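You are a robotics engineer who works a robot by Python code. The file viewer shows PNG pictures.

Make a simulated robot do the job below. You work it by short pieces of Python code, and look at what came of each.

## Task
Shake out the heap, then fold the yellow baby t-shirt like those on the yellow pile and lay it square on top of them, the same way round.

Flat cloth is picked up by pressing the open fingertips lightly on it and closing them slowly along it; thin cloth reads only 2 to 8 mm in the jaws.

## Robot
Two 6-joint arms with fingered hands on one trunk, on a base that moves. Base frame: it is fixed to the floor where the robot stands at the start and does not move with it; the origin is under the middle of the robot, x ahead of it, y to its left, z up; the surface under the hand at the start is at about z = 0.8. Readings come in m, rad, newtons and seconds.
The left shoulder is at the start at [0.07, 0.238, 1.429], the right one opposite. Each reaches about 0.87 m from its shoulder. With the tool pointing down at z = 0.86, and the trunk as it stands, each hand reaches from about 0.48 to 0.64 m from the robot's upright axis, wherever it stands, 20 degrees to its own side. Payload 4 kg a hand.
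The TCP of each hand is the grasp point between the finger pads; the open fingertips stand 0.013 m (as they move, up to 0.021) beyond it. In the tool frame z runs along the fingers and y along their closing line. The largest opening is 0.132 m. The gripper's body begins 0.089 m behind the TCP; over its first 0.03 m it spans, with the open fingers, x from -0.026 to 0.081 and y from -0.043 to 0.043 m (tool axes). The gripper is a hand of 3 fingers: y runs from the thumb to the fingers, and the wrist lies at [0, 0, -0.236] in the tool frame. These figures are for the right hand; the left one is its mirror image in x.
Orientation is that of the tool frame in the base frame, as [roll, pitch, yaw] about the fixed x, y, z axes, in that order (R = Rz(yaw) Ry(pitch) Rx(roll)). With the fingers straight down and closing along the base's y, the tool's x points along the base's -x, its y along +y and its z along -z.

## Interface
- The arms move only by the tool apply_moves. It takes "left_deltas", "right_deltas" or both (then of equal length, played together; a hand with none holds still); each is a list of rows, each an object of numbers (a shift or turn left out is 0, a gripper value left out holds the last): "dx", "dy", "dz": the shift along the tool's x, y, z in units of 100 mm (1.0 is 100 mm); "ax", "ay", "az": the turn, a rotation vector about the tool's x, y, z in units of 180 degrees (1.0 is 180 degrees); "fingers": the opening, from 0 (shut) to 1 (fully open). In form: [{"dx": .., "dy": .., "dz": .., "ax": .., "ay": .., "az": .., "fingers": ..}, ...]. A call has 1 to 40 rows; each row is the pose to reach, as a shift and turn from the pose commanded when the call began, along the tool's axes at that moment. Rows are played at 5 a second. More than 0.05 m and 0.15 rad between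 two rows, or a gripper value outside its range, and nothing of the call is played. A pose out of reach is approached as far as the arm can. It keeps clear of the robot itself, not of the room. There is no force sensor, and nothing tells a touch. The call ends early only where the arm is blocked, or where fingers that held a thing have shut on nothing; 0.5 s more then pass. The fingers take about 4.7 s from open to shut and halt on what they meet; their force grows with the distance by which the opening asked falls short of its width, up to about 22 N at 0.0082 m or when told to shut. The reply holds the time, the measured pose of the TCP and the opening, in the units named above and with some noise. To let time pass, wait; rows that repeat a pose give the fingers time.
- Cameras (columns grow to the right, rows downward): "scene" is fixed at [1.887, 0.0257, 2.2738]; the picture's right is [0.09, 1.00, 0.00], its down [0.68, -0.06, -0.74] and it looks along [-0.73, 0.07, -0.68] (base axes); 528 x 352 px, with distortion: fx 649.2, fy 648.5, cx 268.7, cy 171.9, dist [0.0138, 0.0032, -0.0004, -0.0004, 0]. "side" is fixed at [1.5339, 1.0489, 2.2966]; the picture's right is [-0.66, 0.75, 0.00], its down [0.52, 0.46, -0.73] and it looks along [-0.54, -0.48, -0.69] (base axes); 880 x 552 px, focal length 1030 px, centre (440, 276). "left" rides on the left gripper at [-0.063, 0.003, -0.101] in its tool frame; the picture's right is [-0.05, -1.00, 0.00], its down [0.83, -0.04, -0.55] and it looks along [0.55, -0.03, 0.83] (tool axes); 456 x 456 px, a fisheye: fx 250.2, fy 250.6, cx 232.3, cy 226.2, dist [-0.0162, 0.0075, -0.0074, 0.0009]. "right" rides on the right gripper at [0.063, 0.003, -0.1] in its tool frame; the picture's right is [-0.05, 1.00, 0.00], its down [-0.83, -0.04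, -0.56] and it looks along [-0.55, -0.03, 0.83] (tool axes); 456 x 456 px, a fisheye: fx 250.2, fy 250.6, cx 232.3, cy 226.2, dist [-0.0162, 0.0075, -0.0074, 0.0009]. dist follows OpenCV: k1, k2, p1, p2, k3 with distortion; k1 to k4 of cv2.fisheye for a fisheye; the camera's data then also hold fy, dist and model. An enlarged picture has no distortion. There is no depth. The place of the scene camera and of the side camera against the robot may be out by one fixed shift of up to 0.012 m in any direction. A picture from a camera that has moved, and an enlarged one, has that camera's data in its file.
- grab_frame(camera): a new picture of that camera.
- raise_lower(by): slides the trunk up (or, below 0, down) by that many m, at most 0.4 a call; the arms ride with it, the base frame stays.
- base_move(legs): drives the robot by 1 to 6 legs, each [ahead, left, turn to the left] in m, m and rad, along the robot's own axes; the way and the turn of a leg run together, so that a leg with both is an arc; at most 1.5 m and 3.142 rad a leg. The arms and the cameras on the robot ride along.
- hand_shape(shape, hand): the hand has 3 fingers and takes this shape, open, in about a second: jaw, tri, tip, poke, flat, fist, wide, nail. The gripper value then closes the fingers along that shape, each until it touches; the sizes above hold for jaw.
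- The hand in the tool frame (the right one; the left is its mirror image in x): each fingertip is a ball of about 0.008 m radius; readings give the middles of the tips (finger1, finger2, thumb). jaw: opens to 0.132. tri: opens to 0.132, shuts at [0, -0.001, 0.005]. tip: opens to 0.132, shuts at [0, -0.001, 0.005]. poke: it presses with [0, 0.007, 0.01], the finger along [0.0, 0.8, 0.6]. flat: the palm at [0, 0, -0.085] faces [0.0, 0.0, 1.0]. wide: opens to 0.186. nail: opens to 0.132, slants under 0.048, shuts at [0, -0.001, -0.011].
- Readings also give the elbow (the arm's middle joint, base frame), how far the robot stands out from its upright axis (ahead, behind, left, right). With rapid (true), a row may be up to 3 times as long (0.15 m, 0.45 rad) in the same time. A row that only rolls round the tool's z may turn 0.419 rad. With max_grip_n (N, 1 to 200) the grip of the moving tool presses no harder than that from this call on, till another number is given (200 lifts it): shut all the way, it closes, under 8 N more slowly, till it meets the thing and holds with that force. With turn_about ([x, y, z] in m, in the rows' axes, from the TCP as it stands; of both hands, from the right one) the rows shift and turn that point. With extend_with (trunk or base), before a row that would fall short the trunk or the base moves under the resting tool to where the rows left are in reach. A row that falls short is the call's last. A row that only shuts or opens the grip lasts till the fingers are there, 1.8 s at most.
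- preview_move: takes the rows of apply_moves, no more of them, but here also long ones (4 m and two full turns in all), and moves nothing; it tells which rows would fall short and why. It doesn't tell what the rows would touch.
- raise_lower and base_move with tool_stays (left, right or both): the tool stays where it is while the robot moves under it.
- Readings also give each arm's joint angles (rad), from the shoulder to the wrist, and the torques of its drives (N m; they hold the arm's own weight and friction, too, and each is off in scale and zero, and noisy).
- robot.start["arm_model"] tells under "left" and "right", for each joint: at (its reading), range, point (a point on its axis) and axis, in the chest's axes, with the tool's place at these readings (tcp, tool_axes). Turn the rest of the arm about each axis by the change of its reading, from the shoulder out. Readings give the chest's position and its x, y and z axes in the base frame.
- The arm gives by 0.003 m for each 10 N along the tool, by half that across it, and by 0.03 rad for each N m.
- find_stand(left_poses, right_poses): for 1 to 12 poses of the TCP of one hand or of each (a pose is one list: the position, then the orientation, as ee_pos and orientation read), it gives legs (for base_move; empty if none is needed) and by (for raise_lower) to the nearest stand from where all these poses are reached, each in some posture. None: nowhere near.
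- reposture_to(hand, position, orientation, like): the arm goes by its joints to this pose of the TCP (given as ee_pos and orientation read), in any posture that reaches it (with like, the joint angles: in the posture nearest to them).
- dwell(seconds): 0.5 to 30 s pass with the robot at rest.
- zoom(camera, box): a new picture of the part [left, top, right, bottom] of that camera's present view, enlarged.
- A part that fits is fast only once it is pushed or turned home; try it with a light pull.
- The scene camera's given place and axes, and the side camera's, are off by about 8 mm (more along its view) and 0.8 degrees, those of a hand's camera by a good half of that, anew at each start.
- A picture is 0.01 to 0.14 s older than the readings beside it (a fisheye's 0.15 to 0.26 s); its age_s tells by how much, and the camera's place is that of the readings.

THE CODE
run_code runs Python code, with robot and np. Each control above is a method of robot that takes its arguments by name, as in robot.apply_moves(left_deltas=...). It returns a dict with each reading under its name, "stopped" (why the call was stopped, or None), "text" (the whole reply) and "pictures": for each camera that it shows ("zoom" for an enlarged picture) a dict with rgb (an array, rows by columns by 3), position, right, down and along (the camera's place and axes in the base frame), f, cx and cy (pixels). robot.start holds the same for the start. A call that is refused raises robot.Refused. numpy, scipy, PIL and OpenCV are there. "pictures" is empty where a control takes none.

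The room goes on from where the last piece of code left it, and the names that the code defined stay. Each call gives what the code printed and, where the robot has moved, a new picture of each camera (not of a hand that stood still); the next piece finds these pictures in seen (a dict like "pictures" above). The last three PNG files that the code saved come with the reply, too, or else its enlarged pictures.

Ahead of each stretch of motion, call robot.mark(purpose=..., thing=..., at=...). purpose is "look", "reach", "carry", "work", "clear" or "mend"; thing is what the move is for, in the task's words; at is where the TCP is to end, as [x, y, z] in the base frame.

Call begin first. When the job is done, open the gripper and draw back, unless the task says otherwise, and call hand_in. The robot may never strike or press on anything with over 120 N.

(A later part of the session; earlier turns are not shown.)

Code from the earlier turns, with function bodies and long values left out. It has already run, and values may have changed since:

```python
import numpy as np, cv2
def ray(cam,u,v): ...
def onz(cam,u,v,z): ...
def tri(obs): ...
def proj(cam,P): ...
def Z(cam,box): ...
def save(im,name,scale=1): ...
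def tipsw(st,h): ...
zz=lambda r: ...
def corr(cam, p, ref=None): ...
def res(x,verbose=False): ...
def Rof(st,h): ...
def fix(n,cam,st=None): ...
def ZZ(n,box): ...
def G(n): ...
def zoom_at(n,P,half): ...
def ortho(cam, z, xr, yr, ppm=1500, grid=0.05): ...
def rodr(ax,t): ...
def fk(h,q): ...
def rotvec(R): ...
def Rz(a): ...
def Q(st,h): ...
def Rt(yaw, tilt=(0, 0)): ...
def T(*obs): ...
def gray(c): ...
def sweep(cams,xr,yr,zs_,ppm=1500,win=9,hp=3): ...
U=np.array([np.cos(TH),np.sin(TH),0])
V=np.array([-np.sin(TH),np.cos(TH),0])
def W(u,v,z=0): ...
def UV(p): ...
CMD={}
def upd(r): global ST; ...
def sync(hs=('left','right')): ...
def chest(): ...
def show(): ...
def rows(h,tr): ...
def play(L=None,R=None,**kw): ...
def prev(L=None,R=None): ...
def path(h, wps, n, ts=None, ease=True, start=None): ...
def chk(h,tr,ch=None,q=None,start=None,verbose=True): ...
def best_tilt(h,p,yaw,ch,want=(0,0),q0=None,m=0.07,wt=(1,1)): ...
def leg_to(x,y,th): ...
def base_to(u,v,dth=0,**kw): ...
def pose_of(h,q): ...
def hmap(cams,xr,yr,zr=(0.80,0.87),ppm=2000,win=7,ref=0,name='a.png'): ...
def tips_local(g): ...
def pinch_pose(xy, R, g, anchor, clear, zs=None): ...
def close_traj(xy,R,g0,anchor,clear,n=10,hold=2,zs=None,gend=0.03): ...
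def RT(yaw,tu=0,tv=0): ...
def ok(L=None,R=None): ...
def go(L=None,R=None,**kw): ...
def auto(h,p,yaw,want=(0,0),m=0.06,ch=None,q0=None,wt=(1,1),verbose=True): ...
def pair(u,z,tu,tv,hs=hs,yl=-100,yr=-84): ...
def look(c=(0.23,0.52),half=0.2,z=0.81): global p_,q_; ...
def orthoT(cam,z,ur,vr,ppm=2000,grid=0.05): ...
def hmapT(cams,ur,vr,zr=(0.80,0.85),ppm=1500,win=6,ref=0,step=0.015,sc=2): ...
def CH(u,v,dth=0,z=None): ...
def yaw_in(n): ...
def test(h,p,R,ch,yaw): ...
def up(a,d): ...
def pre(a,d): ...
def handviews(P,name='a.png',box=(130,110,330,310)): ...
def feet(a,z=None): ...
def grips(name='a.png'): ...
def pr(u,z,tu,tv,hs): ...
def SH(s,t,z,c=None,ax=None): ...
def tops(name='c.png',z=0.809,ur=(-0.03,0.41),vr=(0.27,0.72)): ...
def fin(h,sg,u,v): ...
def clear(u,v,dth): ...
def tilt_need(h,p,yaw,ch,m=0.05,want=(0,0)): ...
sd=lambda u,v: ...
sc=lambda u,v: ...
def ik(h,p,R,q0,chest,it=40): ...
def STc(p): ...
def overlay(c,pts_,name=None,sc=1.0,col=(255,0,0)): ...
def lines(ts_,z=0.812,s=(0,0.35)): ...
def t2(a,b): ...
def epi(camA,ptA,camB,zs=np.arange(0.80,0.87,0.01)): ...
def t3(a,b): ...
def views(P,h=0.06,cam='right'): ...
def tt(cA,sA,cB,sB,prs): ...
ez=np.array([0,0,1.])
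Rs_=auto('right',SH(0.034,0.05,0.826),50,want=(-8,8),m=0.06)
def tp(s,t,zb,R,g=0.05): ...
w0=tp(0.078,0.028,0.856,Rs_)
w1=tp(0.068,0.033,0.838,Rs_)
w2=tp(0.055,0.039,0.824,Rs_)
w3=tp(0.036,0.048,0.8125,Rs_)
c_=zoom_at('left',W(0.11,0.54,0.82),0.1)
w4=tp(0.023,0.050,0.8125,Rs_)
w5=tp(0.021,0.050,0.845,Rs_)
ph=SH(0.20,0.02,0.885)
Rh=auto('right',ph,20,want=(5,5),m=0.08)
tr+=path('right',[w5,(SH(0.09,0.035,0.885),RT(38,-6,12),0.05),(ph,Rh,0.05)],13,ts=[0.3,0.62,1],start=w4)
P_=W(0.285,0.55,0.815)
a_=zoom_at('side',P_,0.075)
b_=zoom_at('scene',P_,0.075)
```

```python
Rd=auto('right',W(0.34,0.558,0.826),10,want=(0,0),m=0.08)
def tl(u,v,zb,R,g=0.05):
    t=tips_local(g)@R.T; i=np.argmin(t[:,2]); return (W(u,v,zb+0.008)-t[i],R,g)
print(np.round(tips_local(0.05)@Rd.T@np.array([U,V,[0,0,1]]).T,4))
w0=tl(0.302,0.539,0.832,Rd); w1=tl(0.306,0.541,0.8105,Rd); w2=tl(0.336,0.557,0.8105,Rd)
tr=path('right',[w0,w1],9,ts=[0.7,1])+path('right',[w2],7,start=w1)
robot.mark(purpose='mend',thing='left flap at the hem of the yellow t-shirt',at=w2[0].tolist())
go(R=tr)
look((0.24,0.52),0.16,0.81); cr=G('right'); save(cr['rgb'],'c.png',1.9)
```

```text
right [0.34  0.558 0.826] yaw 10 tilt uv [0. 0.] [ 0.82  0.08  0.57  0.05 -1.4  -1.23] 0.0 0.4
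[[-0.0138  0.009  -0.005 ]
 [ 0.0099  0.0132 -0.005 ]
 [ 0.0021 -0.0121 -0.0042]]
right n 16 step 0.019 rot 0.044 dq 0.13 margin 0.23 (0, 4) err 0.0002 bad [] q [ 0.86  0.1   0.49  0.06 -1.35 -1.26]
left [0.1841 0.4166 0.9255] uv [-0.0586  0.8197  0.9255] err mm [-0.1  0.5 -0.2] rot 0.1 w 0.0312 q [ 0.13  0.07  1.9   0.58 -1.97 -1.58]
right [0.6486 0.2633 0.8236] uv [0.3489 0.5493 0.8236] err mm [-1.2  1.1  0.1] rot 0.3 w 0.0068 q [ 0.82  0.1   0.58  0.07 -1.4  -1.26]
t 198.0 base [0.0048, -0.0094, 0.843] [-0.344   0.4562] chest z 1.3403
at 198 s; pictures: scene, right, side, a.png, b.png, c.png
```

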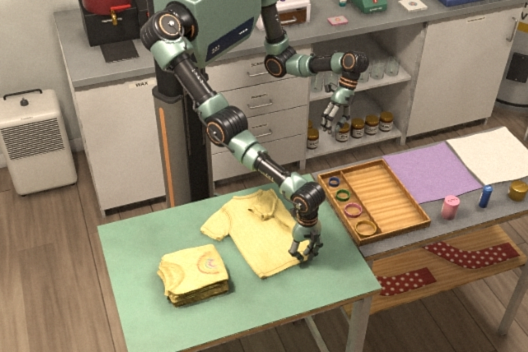

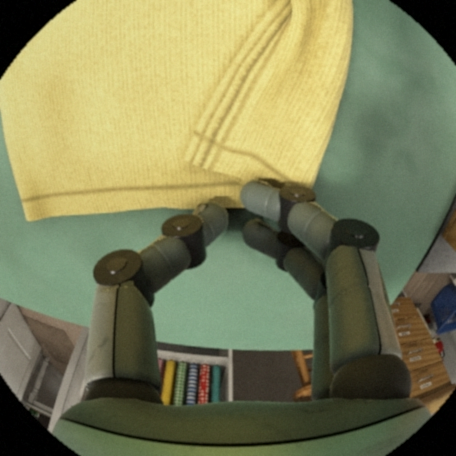

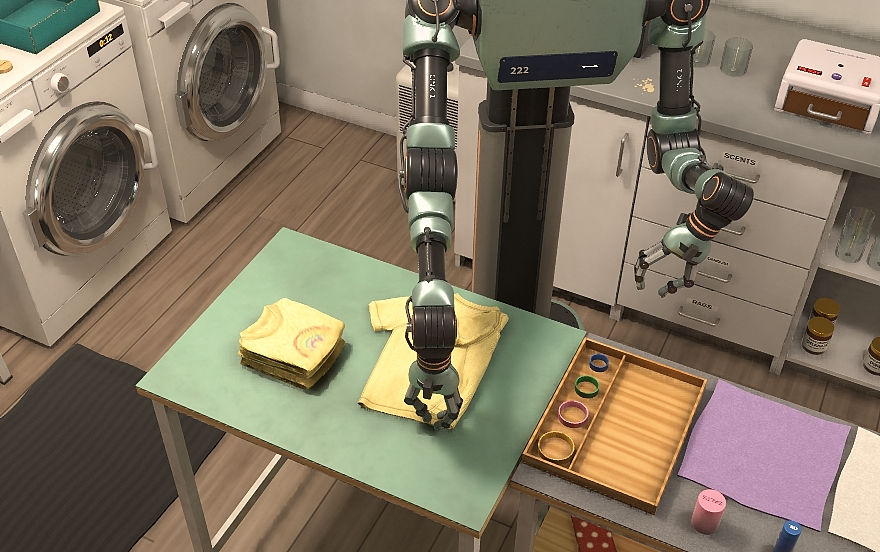

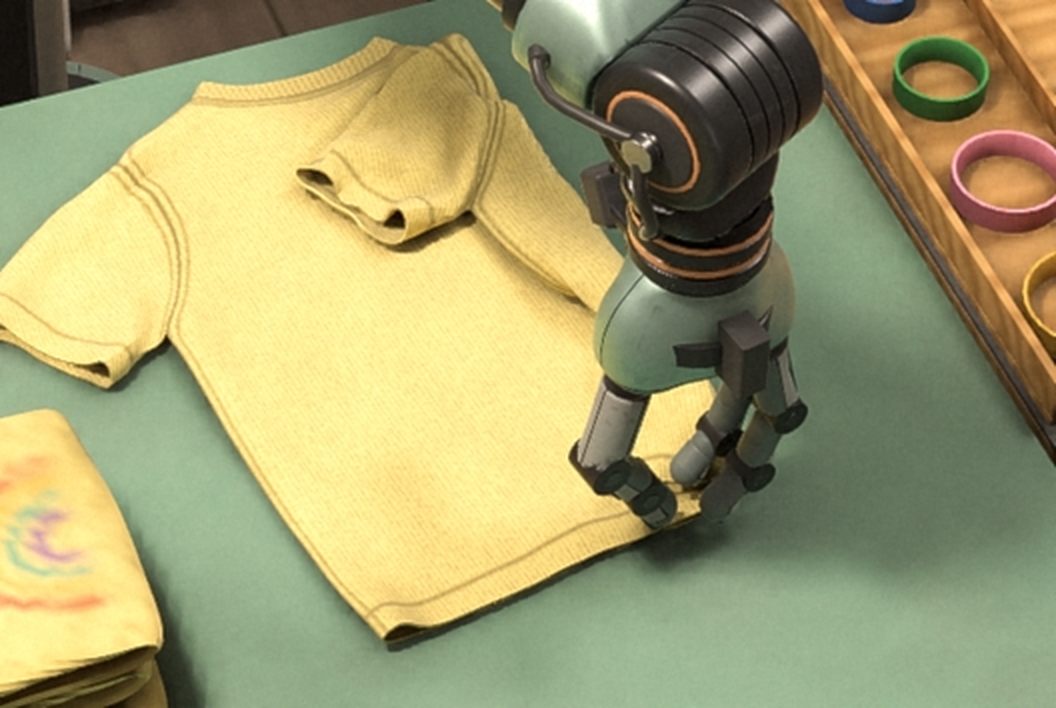

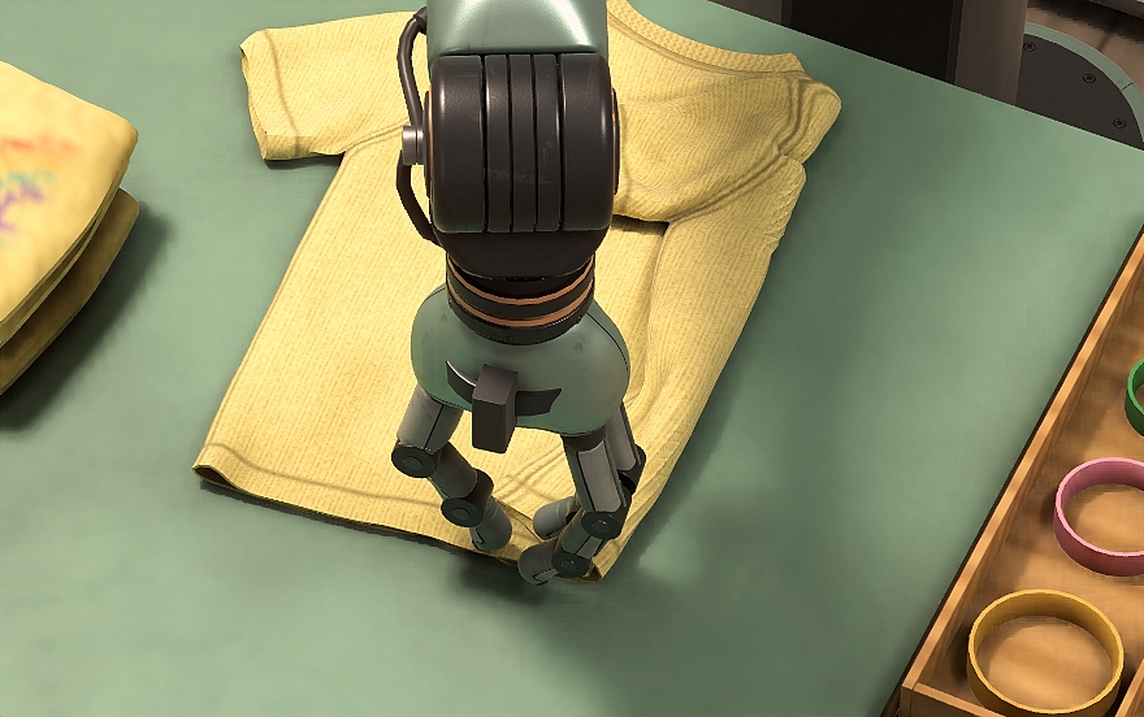

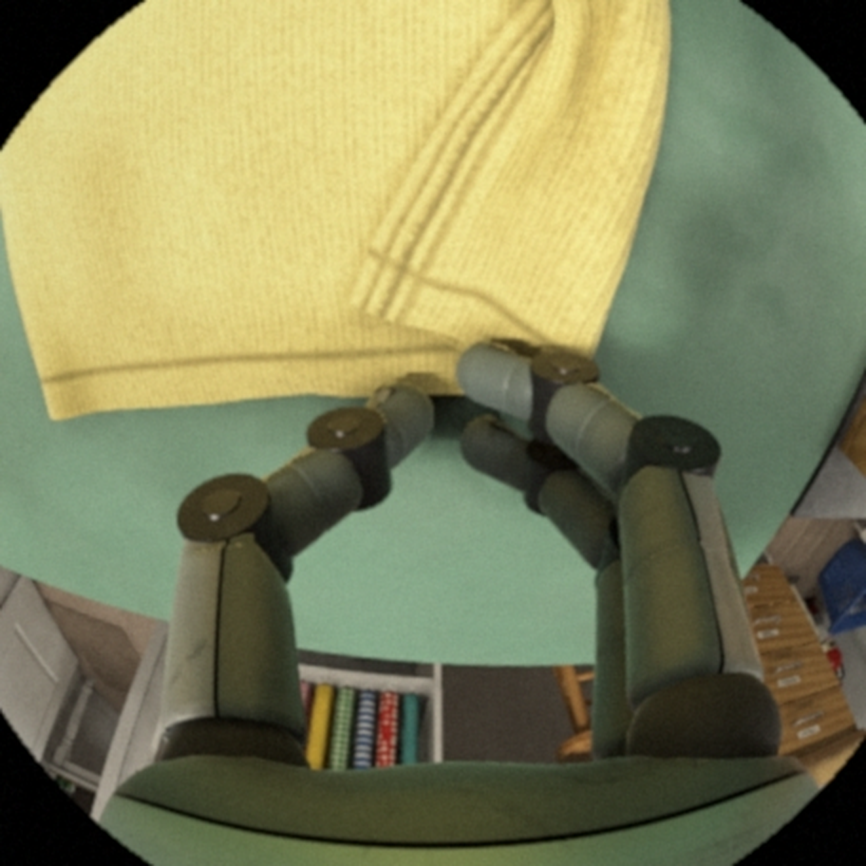

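```python
Rp=RT(-103,4,0)
xy=W(0.298,0.548)[:2]; g0=0.23
a0=pinch_pose(xy,Rp,g0,'t',0.0,zs=0.8055)
print(np.round([UV(a0[0]+Rp@x) for x in tips_local(g0)],4))
p0,R0=CMD['right']
tr=path('right',[(p0+ez*0.025-0.008*U,RT(-10,0,0),0.08),(a0[0]+ez*0.03,RT(-90,3,0),0.22),a0],18,ts=[0.2,0.78,1])
cl=[]
for g in np.linspace(g0,0,11)[1:]:
    zs=np.interp(g,[0,0.12,0.23],[0.8085,0.8065,0.8055])
    cl.append((pinch_pose(xy,Rp,max(g,0.03),'t',0.0,zs=zs)[0],Rp,g))
cl+=[cl[-1]]*2
go(R=tr+cl)
_=views(W(0.315,0.545,0.82),0.055)
```

```text
[[0.3468 0.549  0.8161]
 [0.3414 0.5257 0.8157]
 [0.298  0.548  0.8135]]
right n 30 step 0.008 rot 0.171 dq 0.18 margin 0.30 (27, 1) err 0.0002 bad [] q [ 0.56  0.06  1.01  0.01 -1.51  0.77]
Traceback (most recent call last):
  File "code106", line 12, in <module>
    go(R=tr+cl)
    ~~^^^^^^^^^
  File "code23", line 12, in go
    r=play(L,R,**kw);show();return r
  File "code10", line 33, in play
    r=upd(robot.apply_moves(**{h+'_deltas':rows(h,t[i:i+40]) for h,t in tr.items()},**kw))
          ~~~~~~~~~~~~~~~~~^^^^^^^^^^^^^^^^^^^^^^^^^^^^^^^^^^^^^^^^^^^^^^^^^^^^^^^^^^^^^^
Refused: row 6 steps farther than a row can; nothing moved
at 198 s; pictures: scene, side
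```

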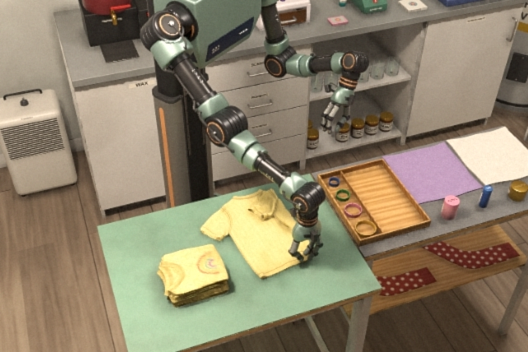

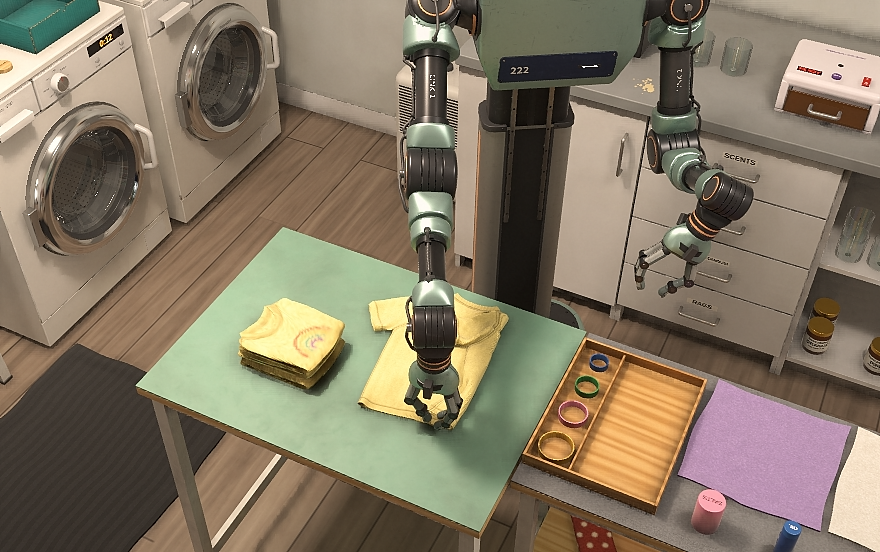

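```python
tr=path('right',[(p0+ez*0.025-0.008*U,RT(-10,0,0),0.08),(a0[0]+ez*0.03,RT(-90,3,0),0.22),a0],22,ts=[0.2,0.8,1])
go(R=tr+cl)
_=views(W(0.315,0.545,0.82),0.055)
```

```text
right n 34 step 0.007 rot 0.136 dq 0.14 margin 0.30 (31, 1) err 0.0002 bad [] q [ 0.56  0.06  1.01  0.01 -1.51  0.77]
left [0.184  0.4166 0.9256] uv [-0.0587  0.8198  0.9256] err mm [-0.2  0.5 -0.1] rot 0.2 w 0.0312 q [ 0.13  0.07  1.9   0.58 -1.97 -1.58]
right [0.6091 0.2494 0.822 ] uv [0.3072 0.5463 0.822 ] err mm [-1.4  0.4  0.6] rot 0.3 w 0.0 q [ 0.56  0.06  1.03  0.01 -1.53  0.77]
t 205.9 base [0.0048, -0.0094, 0.843] [-0.344   0.4562] chest z 1.3403
at 206 s; pictures: scene, right, side, a.png, b.png, c.png
```

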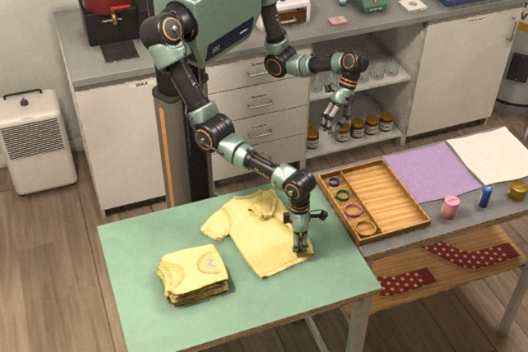

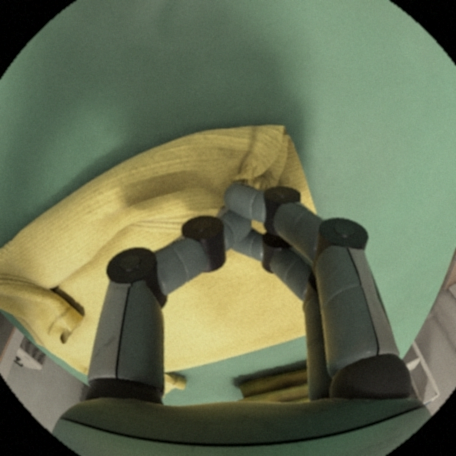

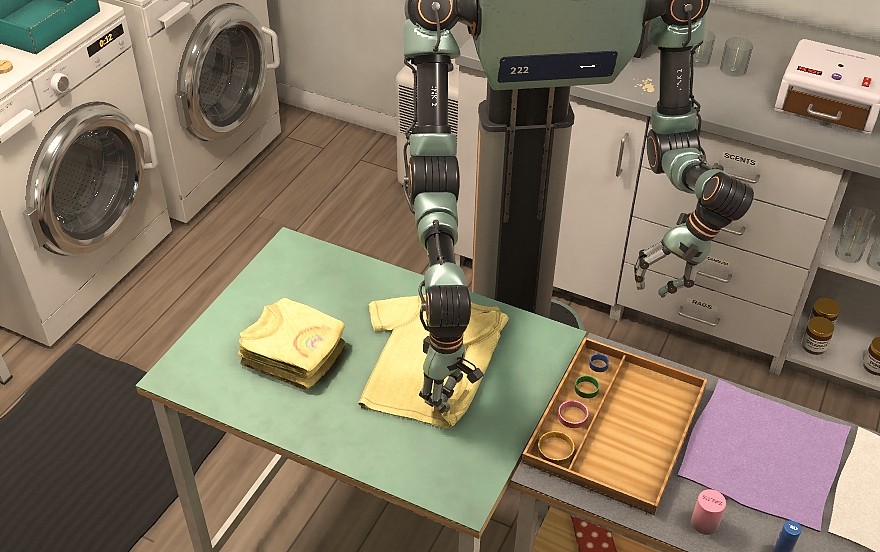

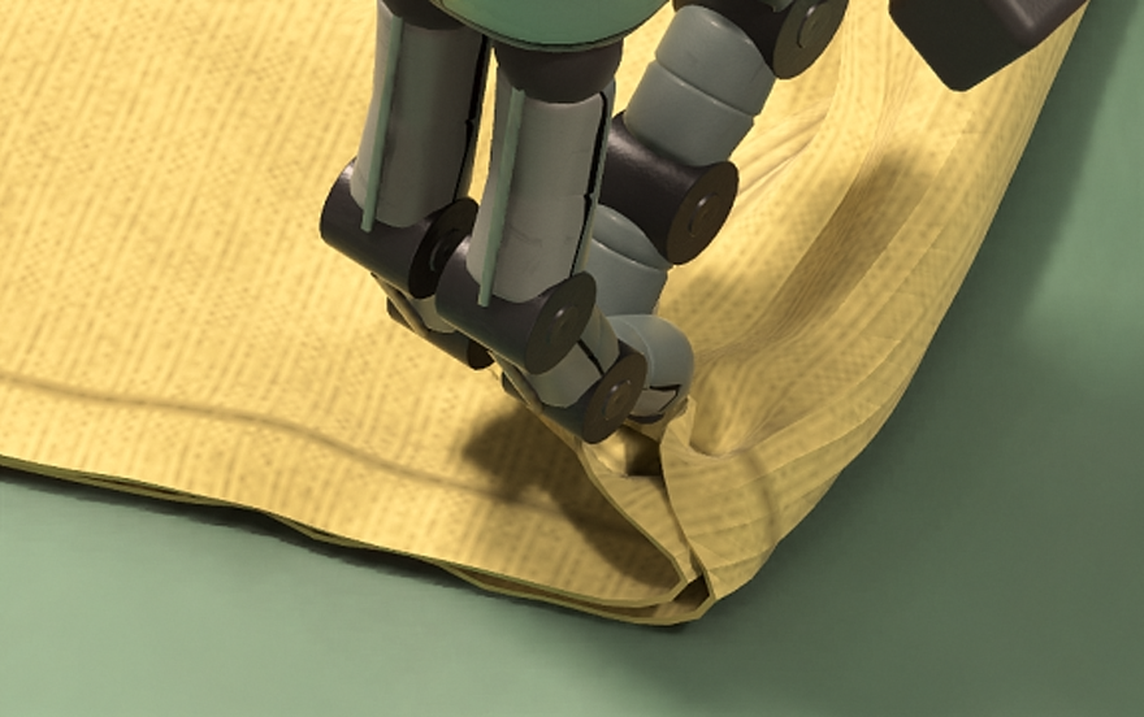

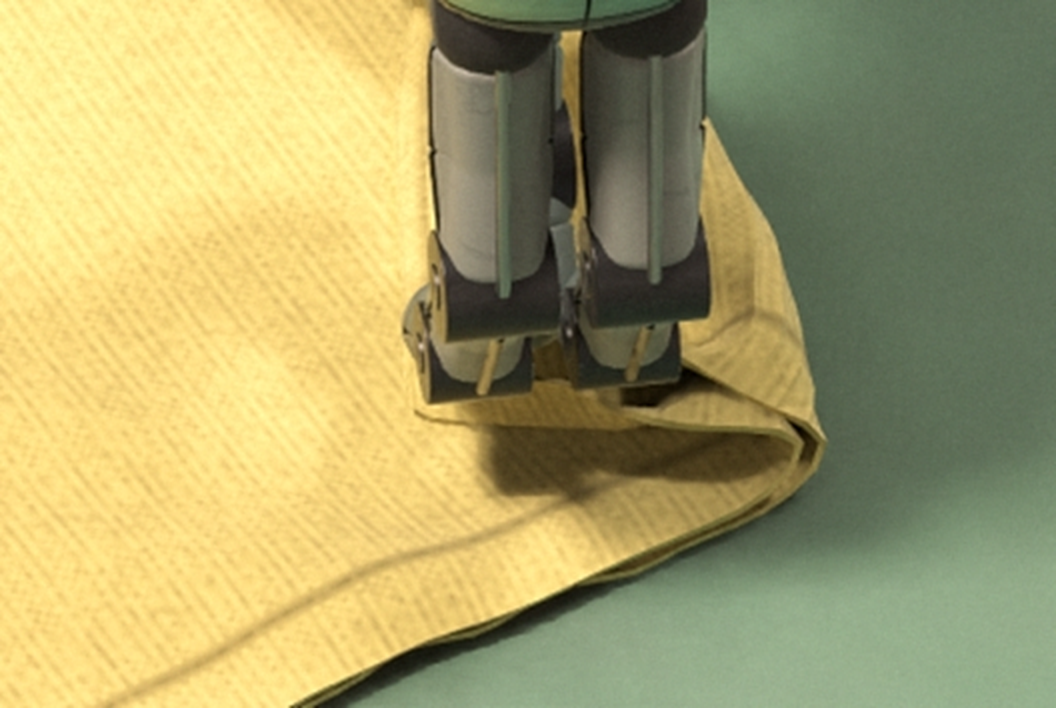

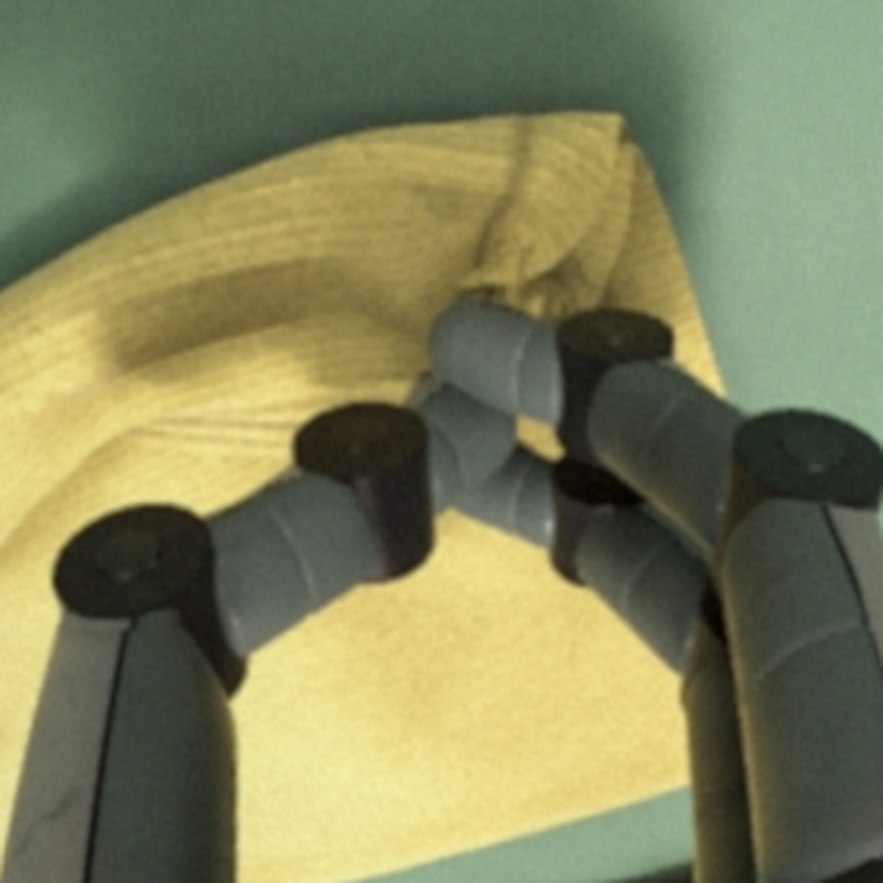

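```python
p0,R0=CMD['right']
tr=path('right',[(p0+0.036*U+0.012*V,R0,None)],7)
go(R=tr)
_=views(W(0.315,0.545,0.82),0.07)
```

```text
right n 7 step 0.007 rot 0.000 dq 0.06 margin 0.31 (0, 1) err 0.0002 bad [] q [ 0.75  0.07  0.68  0.01 -1.38  0.76]
left [0.184  0.4165 0.9257] uv [-0.0588  0.8197  0.9257] err mm [-0.2  0.4  0. ] rot 0.1 w 0.0312 q [ 0.13  0.07  1.9   0.58 -1.97 -1.58]
right [0.6414 0.2706 0.8213] uv [0.3439 0.5582 0.8213] err mm [-0.6  0.6 -0.1] rot 0.3 w 0.0 q [ 0.74  0.07  0.72  0.02 -1.4   0.75]
t 207.9 base [0.0048, -0.0094, 0.843] [-0.344   0.4562] chest z 1.3403
at 208 s; pictures: scene, right, side, a.png, b.png, c.png
```

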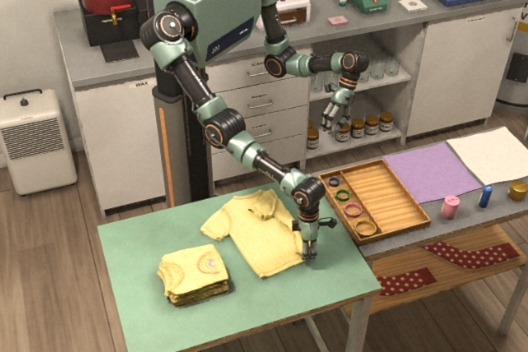

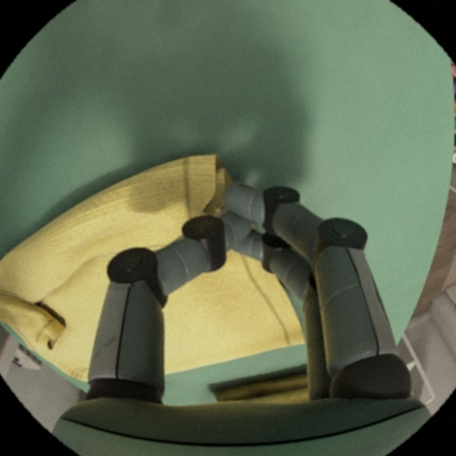

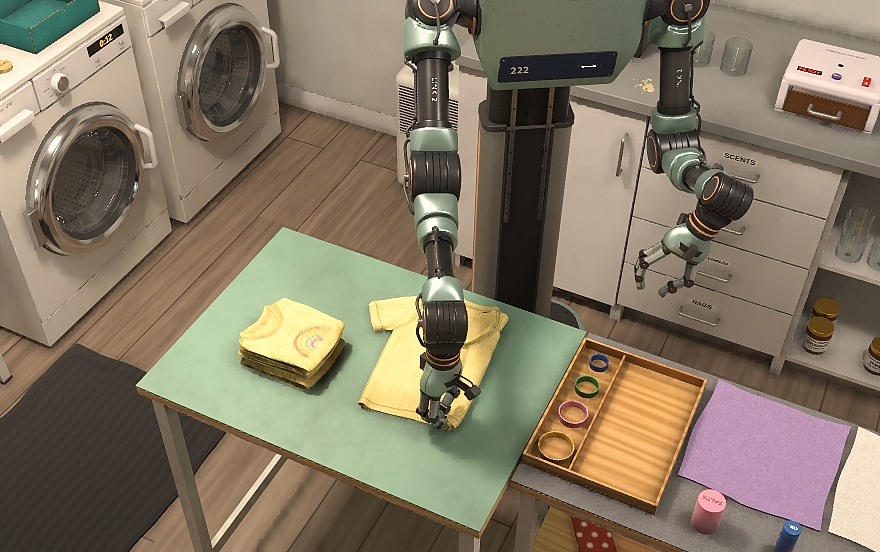

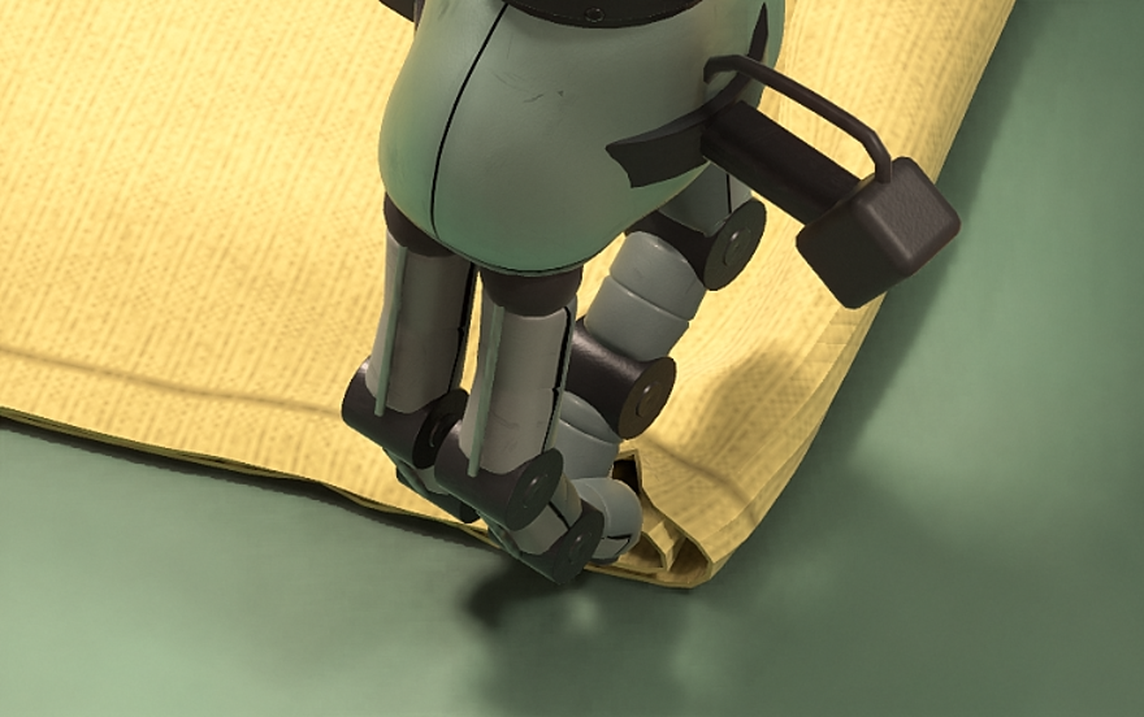

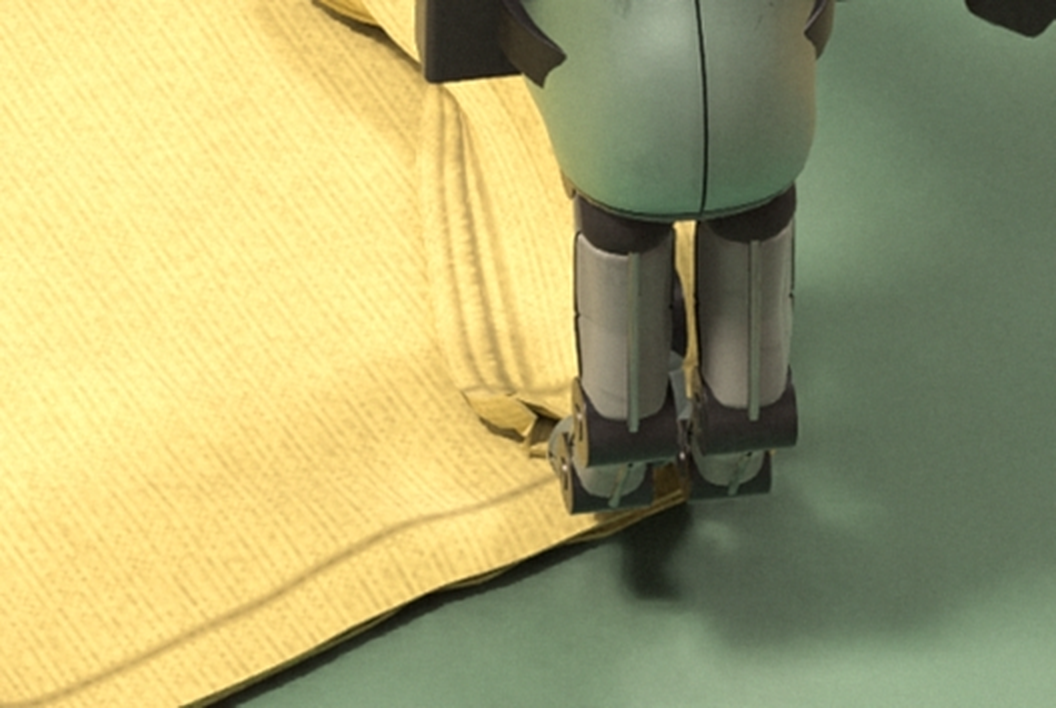

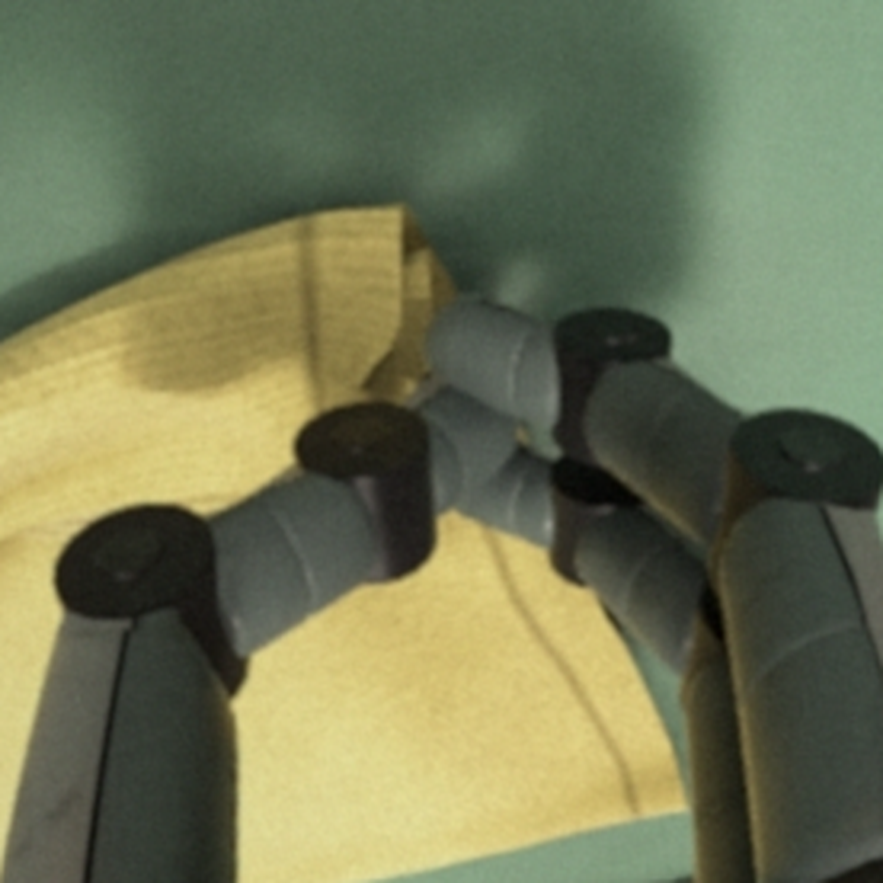

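```python
p0,R0=CMD['right']
tr=path('right',[(p0+ez*0.02,R0,0.08),(p0+ez*0.05-0.03*U-0.03*V,RT(-75,0,0),0.25)],8)
go(R=tr)
a_,b_,c_=views(W(0.30,0.545,0.815),0.07)
```

```text
right n 8 step 0.016 rot 0.156 dq 0.16 margin 0.30 (7, 4) err 0.0001 bad [] q [ 0.6   0.12  1.1   0.1  -1.7   0.26]
Traceback (most recent call last):
  File "code109", line 3, in <module>
    go(R=tr)
    ~~^^^^^^
  File "code23", line 12, in go
    r=play(L,R,**kw);show();return r
  File "code10", line 33, in play
    r=upd(robot.apply_moves(**{h+'_deltas':rows(h,t[i:i+40]) for h,t in tr.items()},**kw))
          ~~~~~~~~~~~~~~~~~^^^^^^^^^^^^^^^^^^^^^^^^^^^^^^^^^^^^^^^^^^^^^^^^^^^^^^^^^^^^^^
Refused: row 5 steps farther than a row can; nothing moved
at 208 s; pictures: scene, side
```

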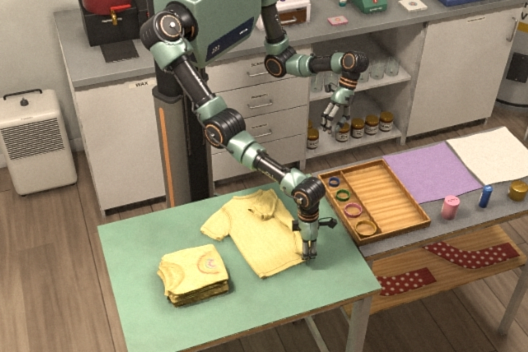

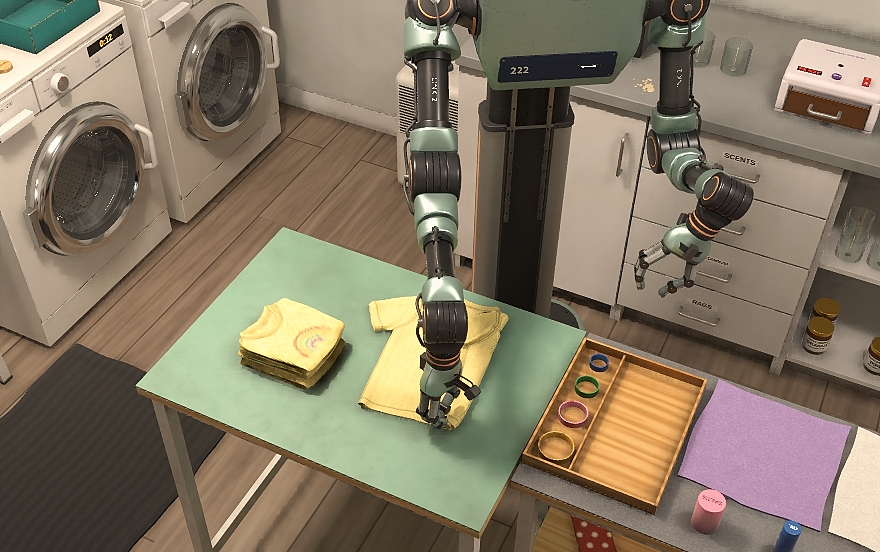

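```python
tr=path('right',[(p0+ez*0.02,RT(-98,3,0),0.08),(p0+ez*0.05-0.03*U-0.04*V,RT(-70,0,0),0.25)],9,ts=[0.3,1])
go(R=tr)
a_,b_,c_=views(W(0.30,0.545,0.815),0.07)
```

```text
right n 9 step 0.013 rot 0.100 dq 0.10 margin 0.29 (8, 4) err 0.0002 bad [] q [ 0.58  0.14  1.13  0.11 -1.71  0.17]
left [0.184  0.4163 0.9257] uv [-0.0588  0.8195  0.9257] err mm [-0.2  0.2  0. ] rot 0.1 w 0.0312 q [ 0.13  0.07  1.9   0.58 -1.97 -1.58]
right [0.6224 0.2242 0.8723] uv [0.3133 0.5185 0.8723] err mm [-1.3  0.7  0.9] rot 0.4 w 0.0332 q [ 0.57  0.14  1.16  0.12 -1.73  0.17]
t 210.0 base [0.0048, -0.0094, 0.843] [-0.344   0.4562] chest z 1.3403
at 210 s; pictures: scene, right, side, a.png, b.png, c.png
```

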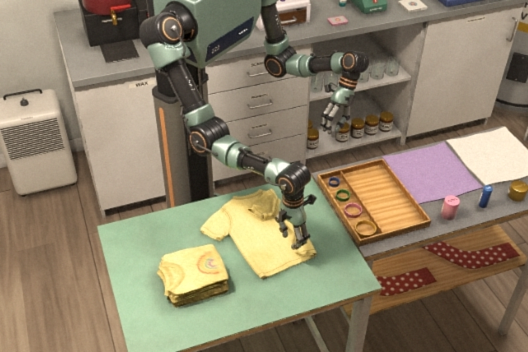

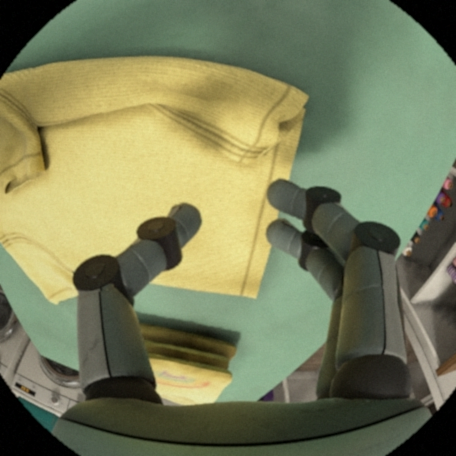

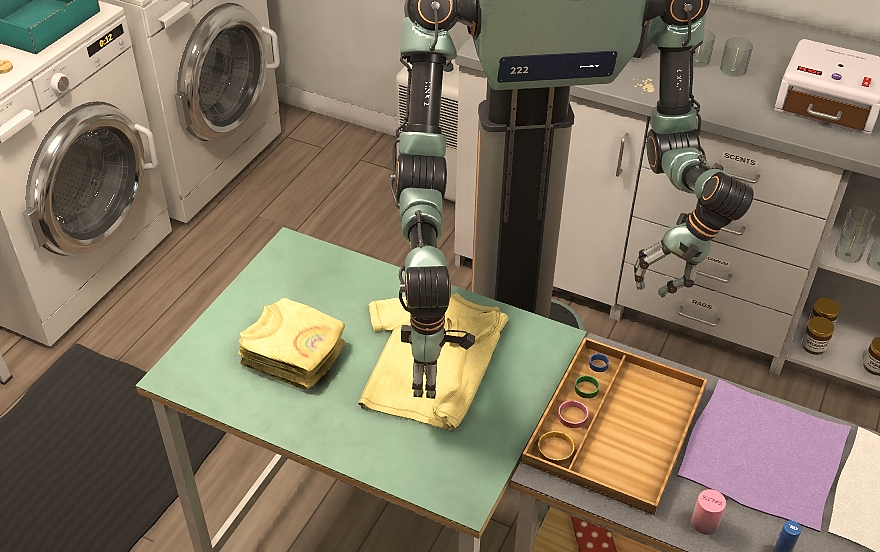

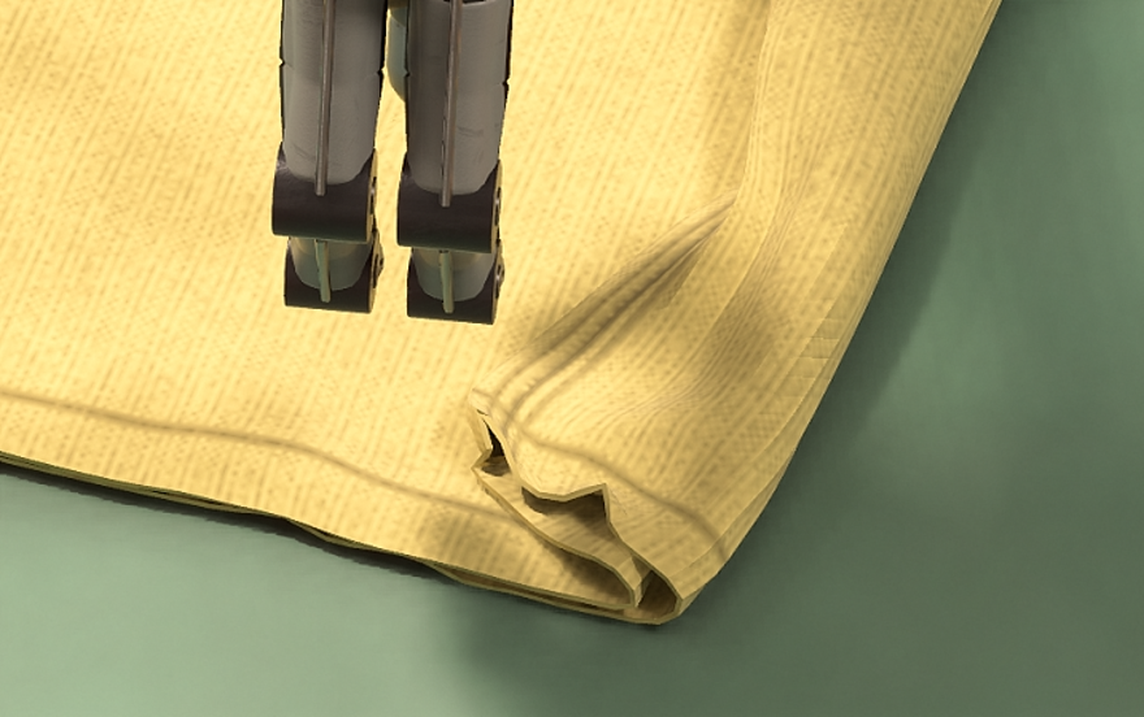

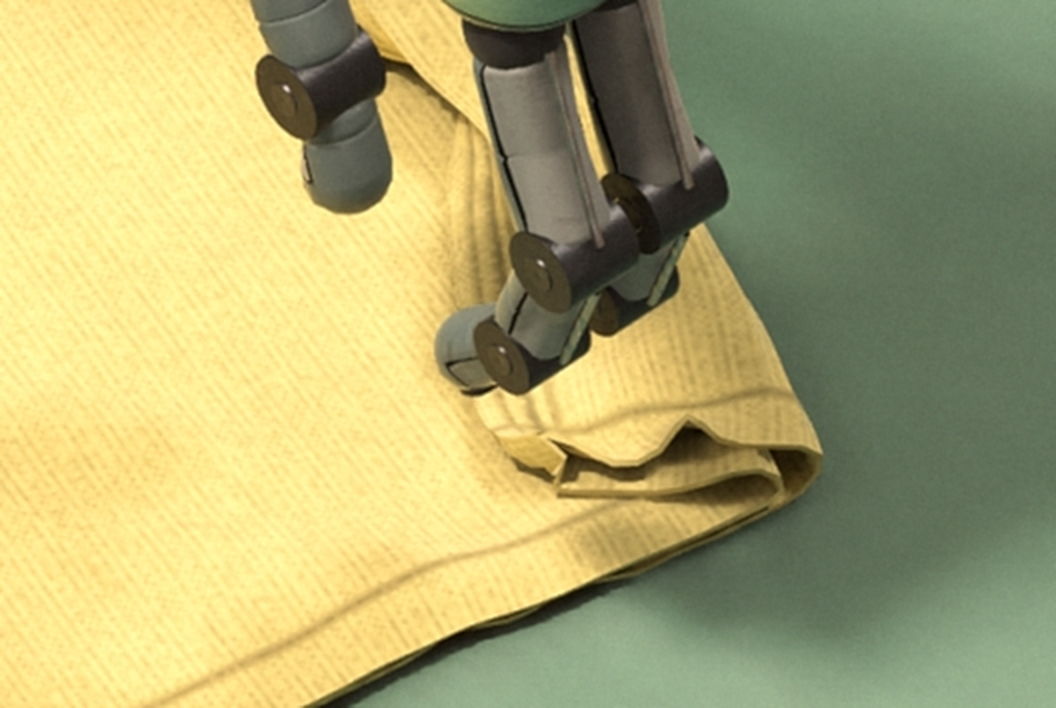

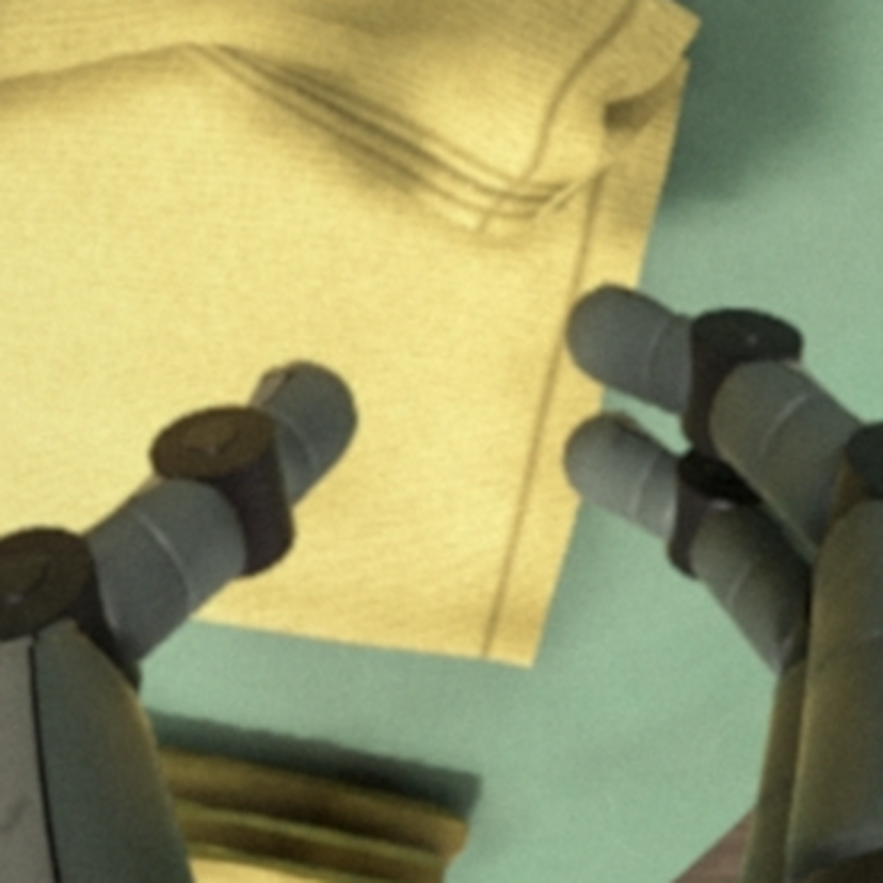

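```python
look((0.2,0.5),0.2,0.81); 
cr=zoom_at('right',W(0.26,0.555,0.815),0.085)
save(hmapT([cr,a_],(0.17,0.37),(0.49,0.61),zr=(0.80,0.85),ppm=1800,win=7,step=0.012,sc=3),'a.png',1); save(cr['rgb'],'b.png',2); tops()
```

```text
at 210 s; pictures: a.png, b.png, c.png
```

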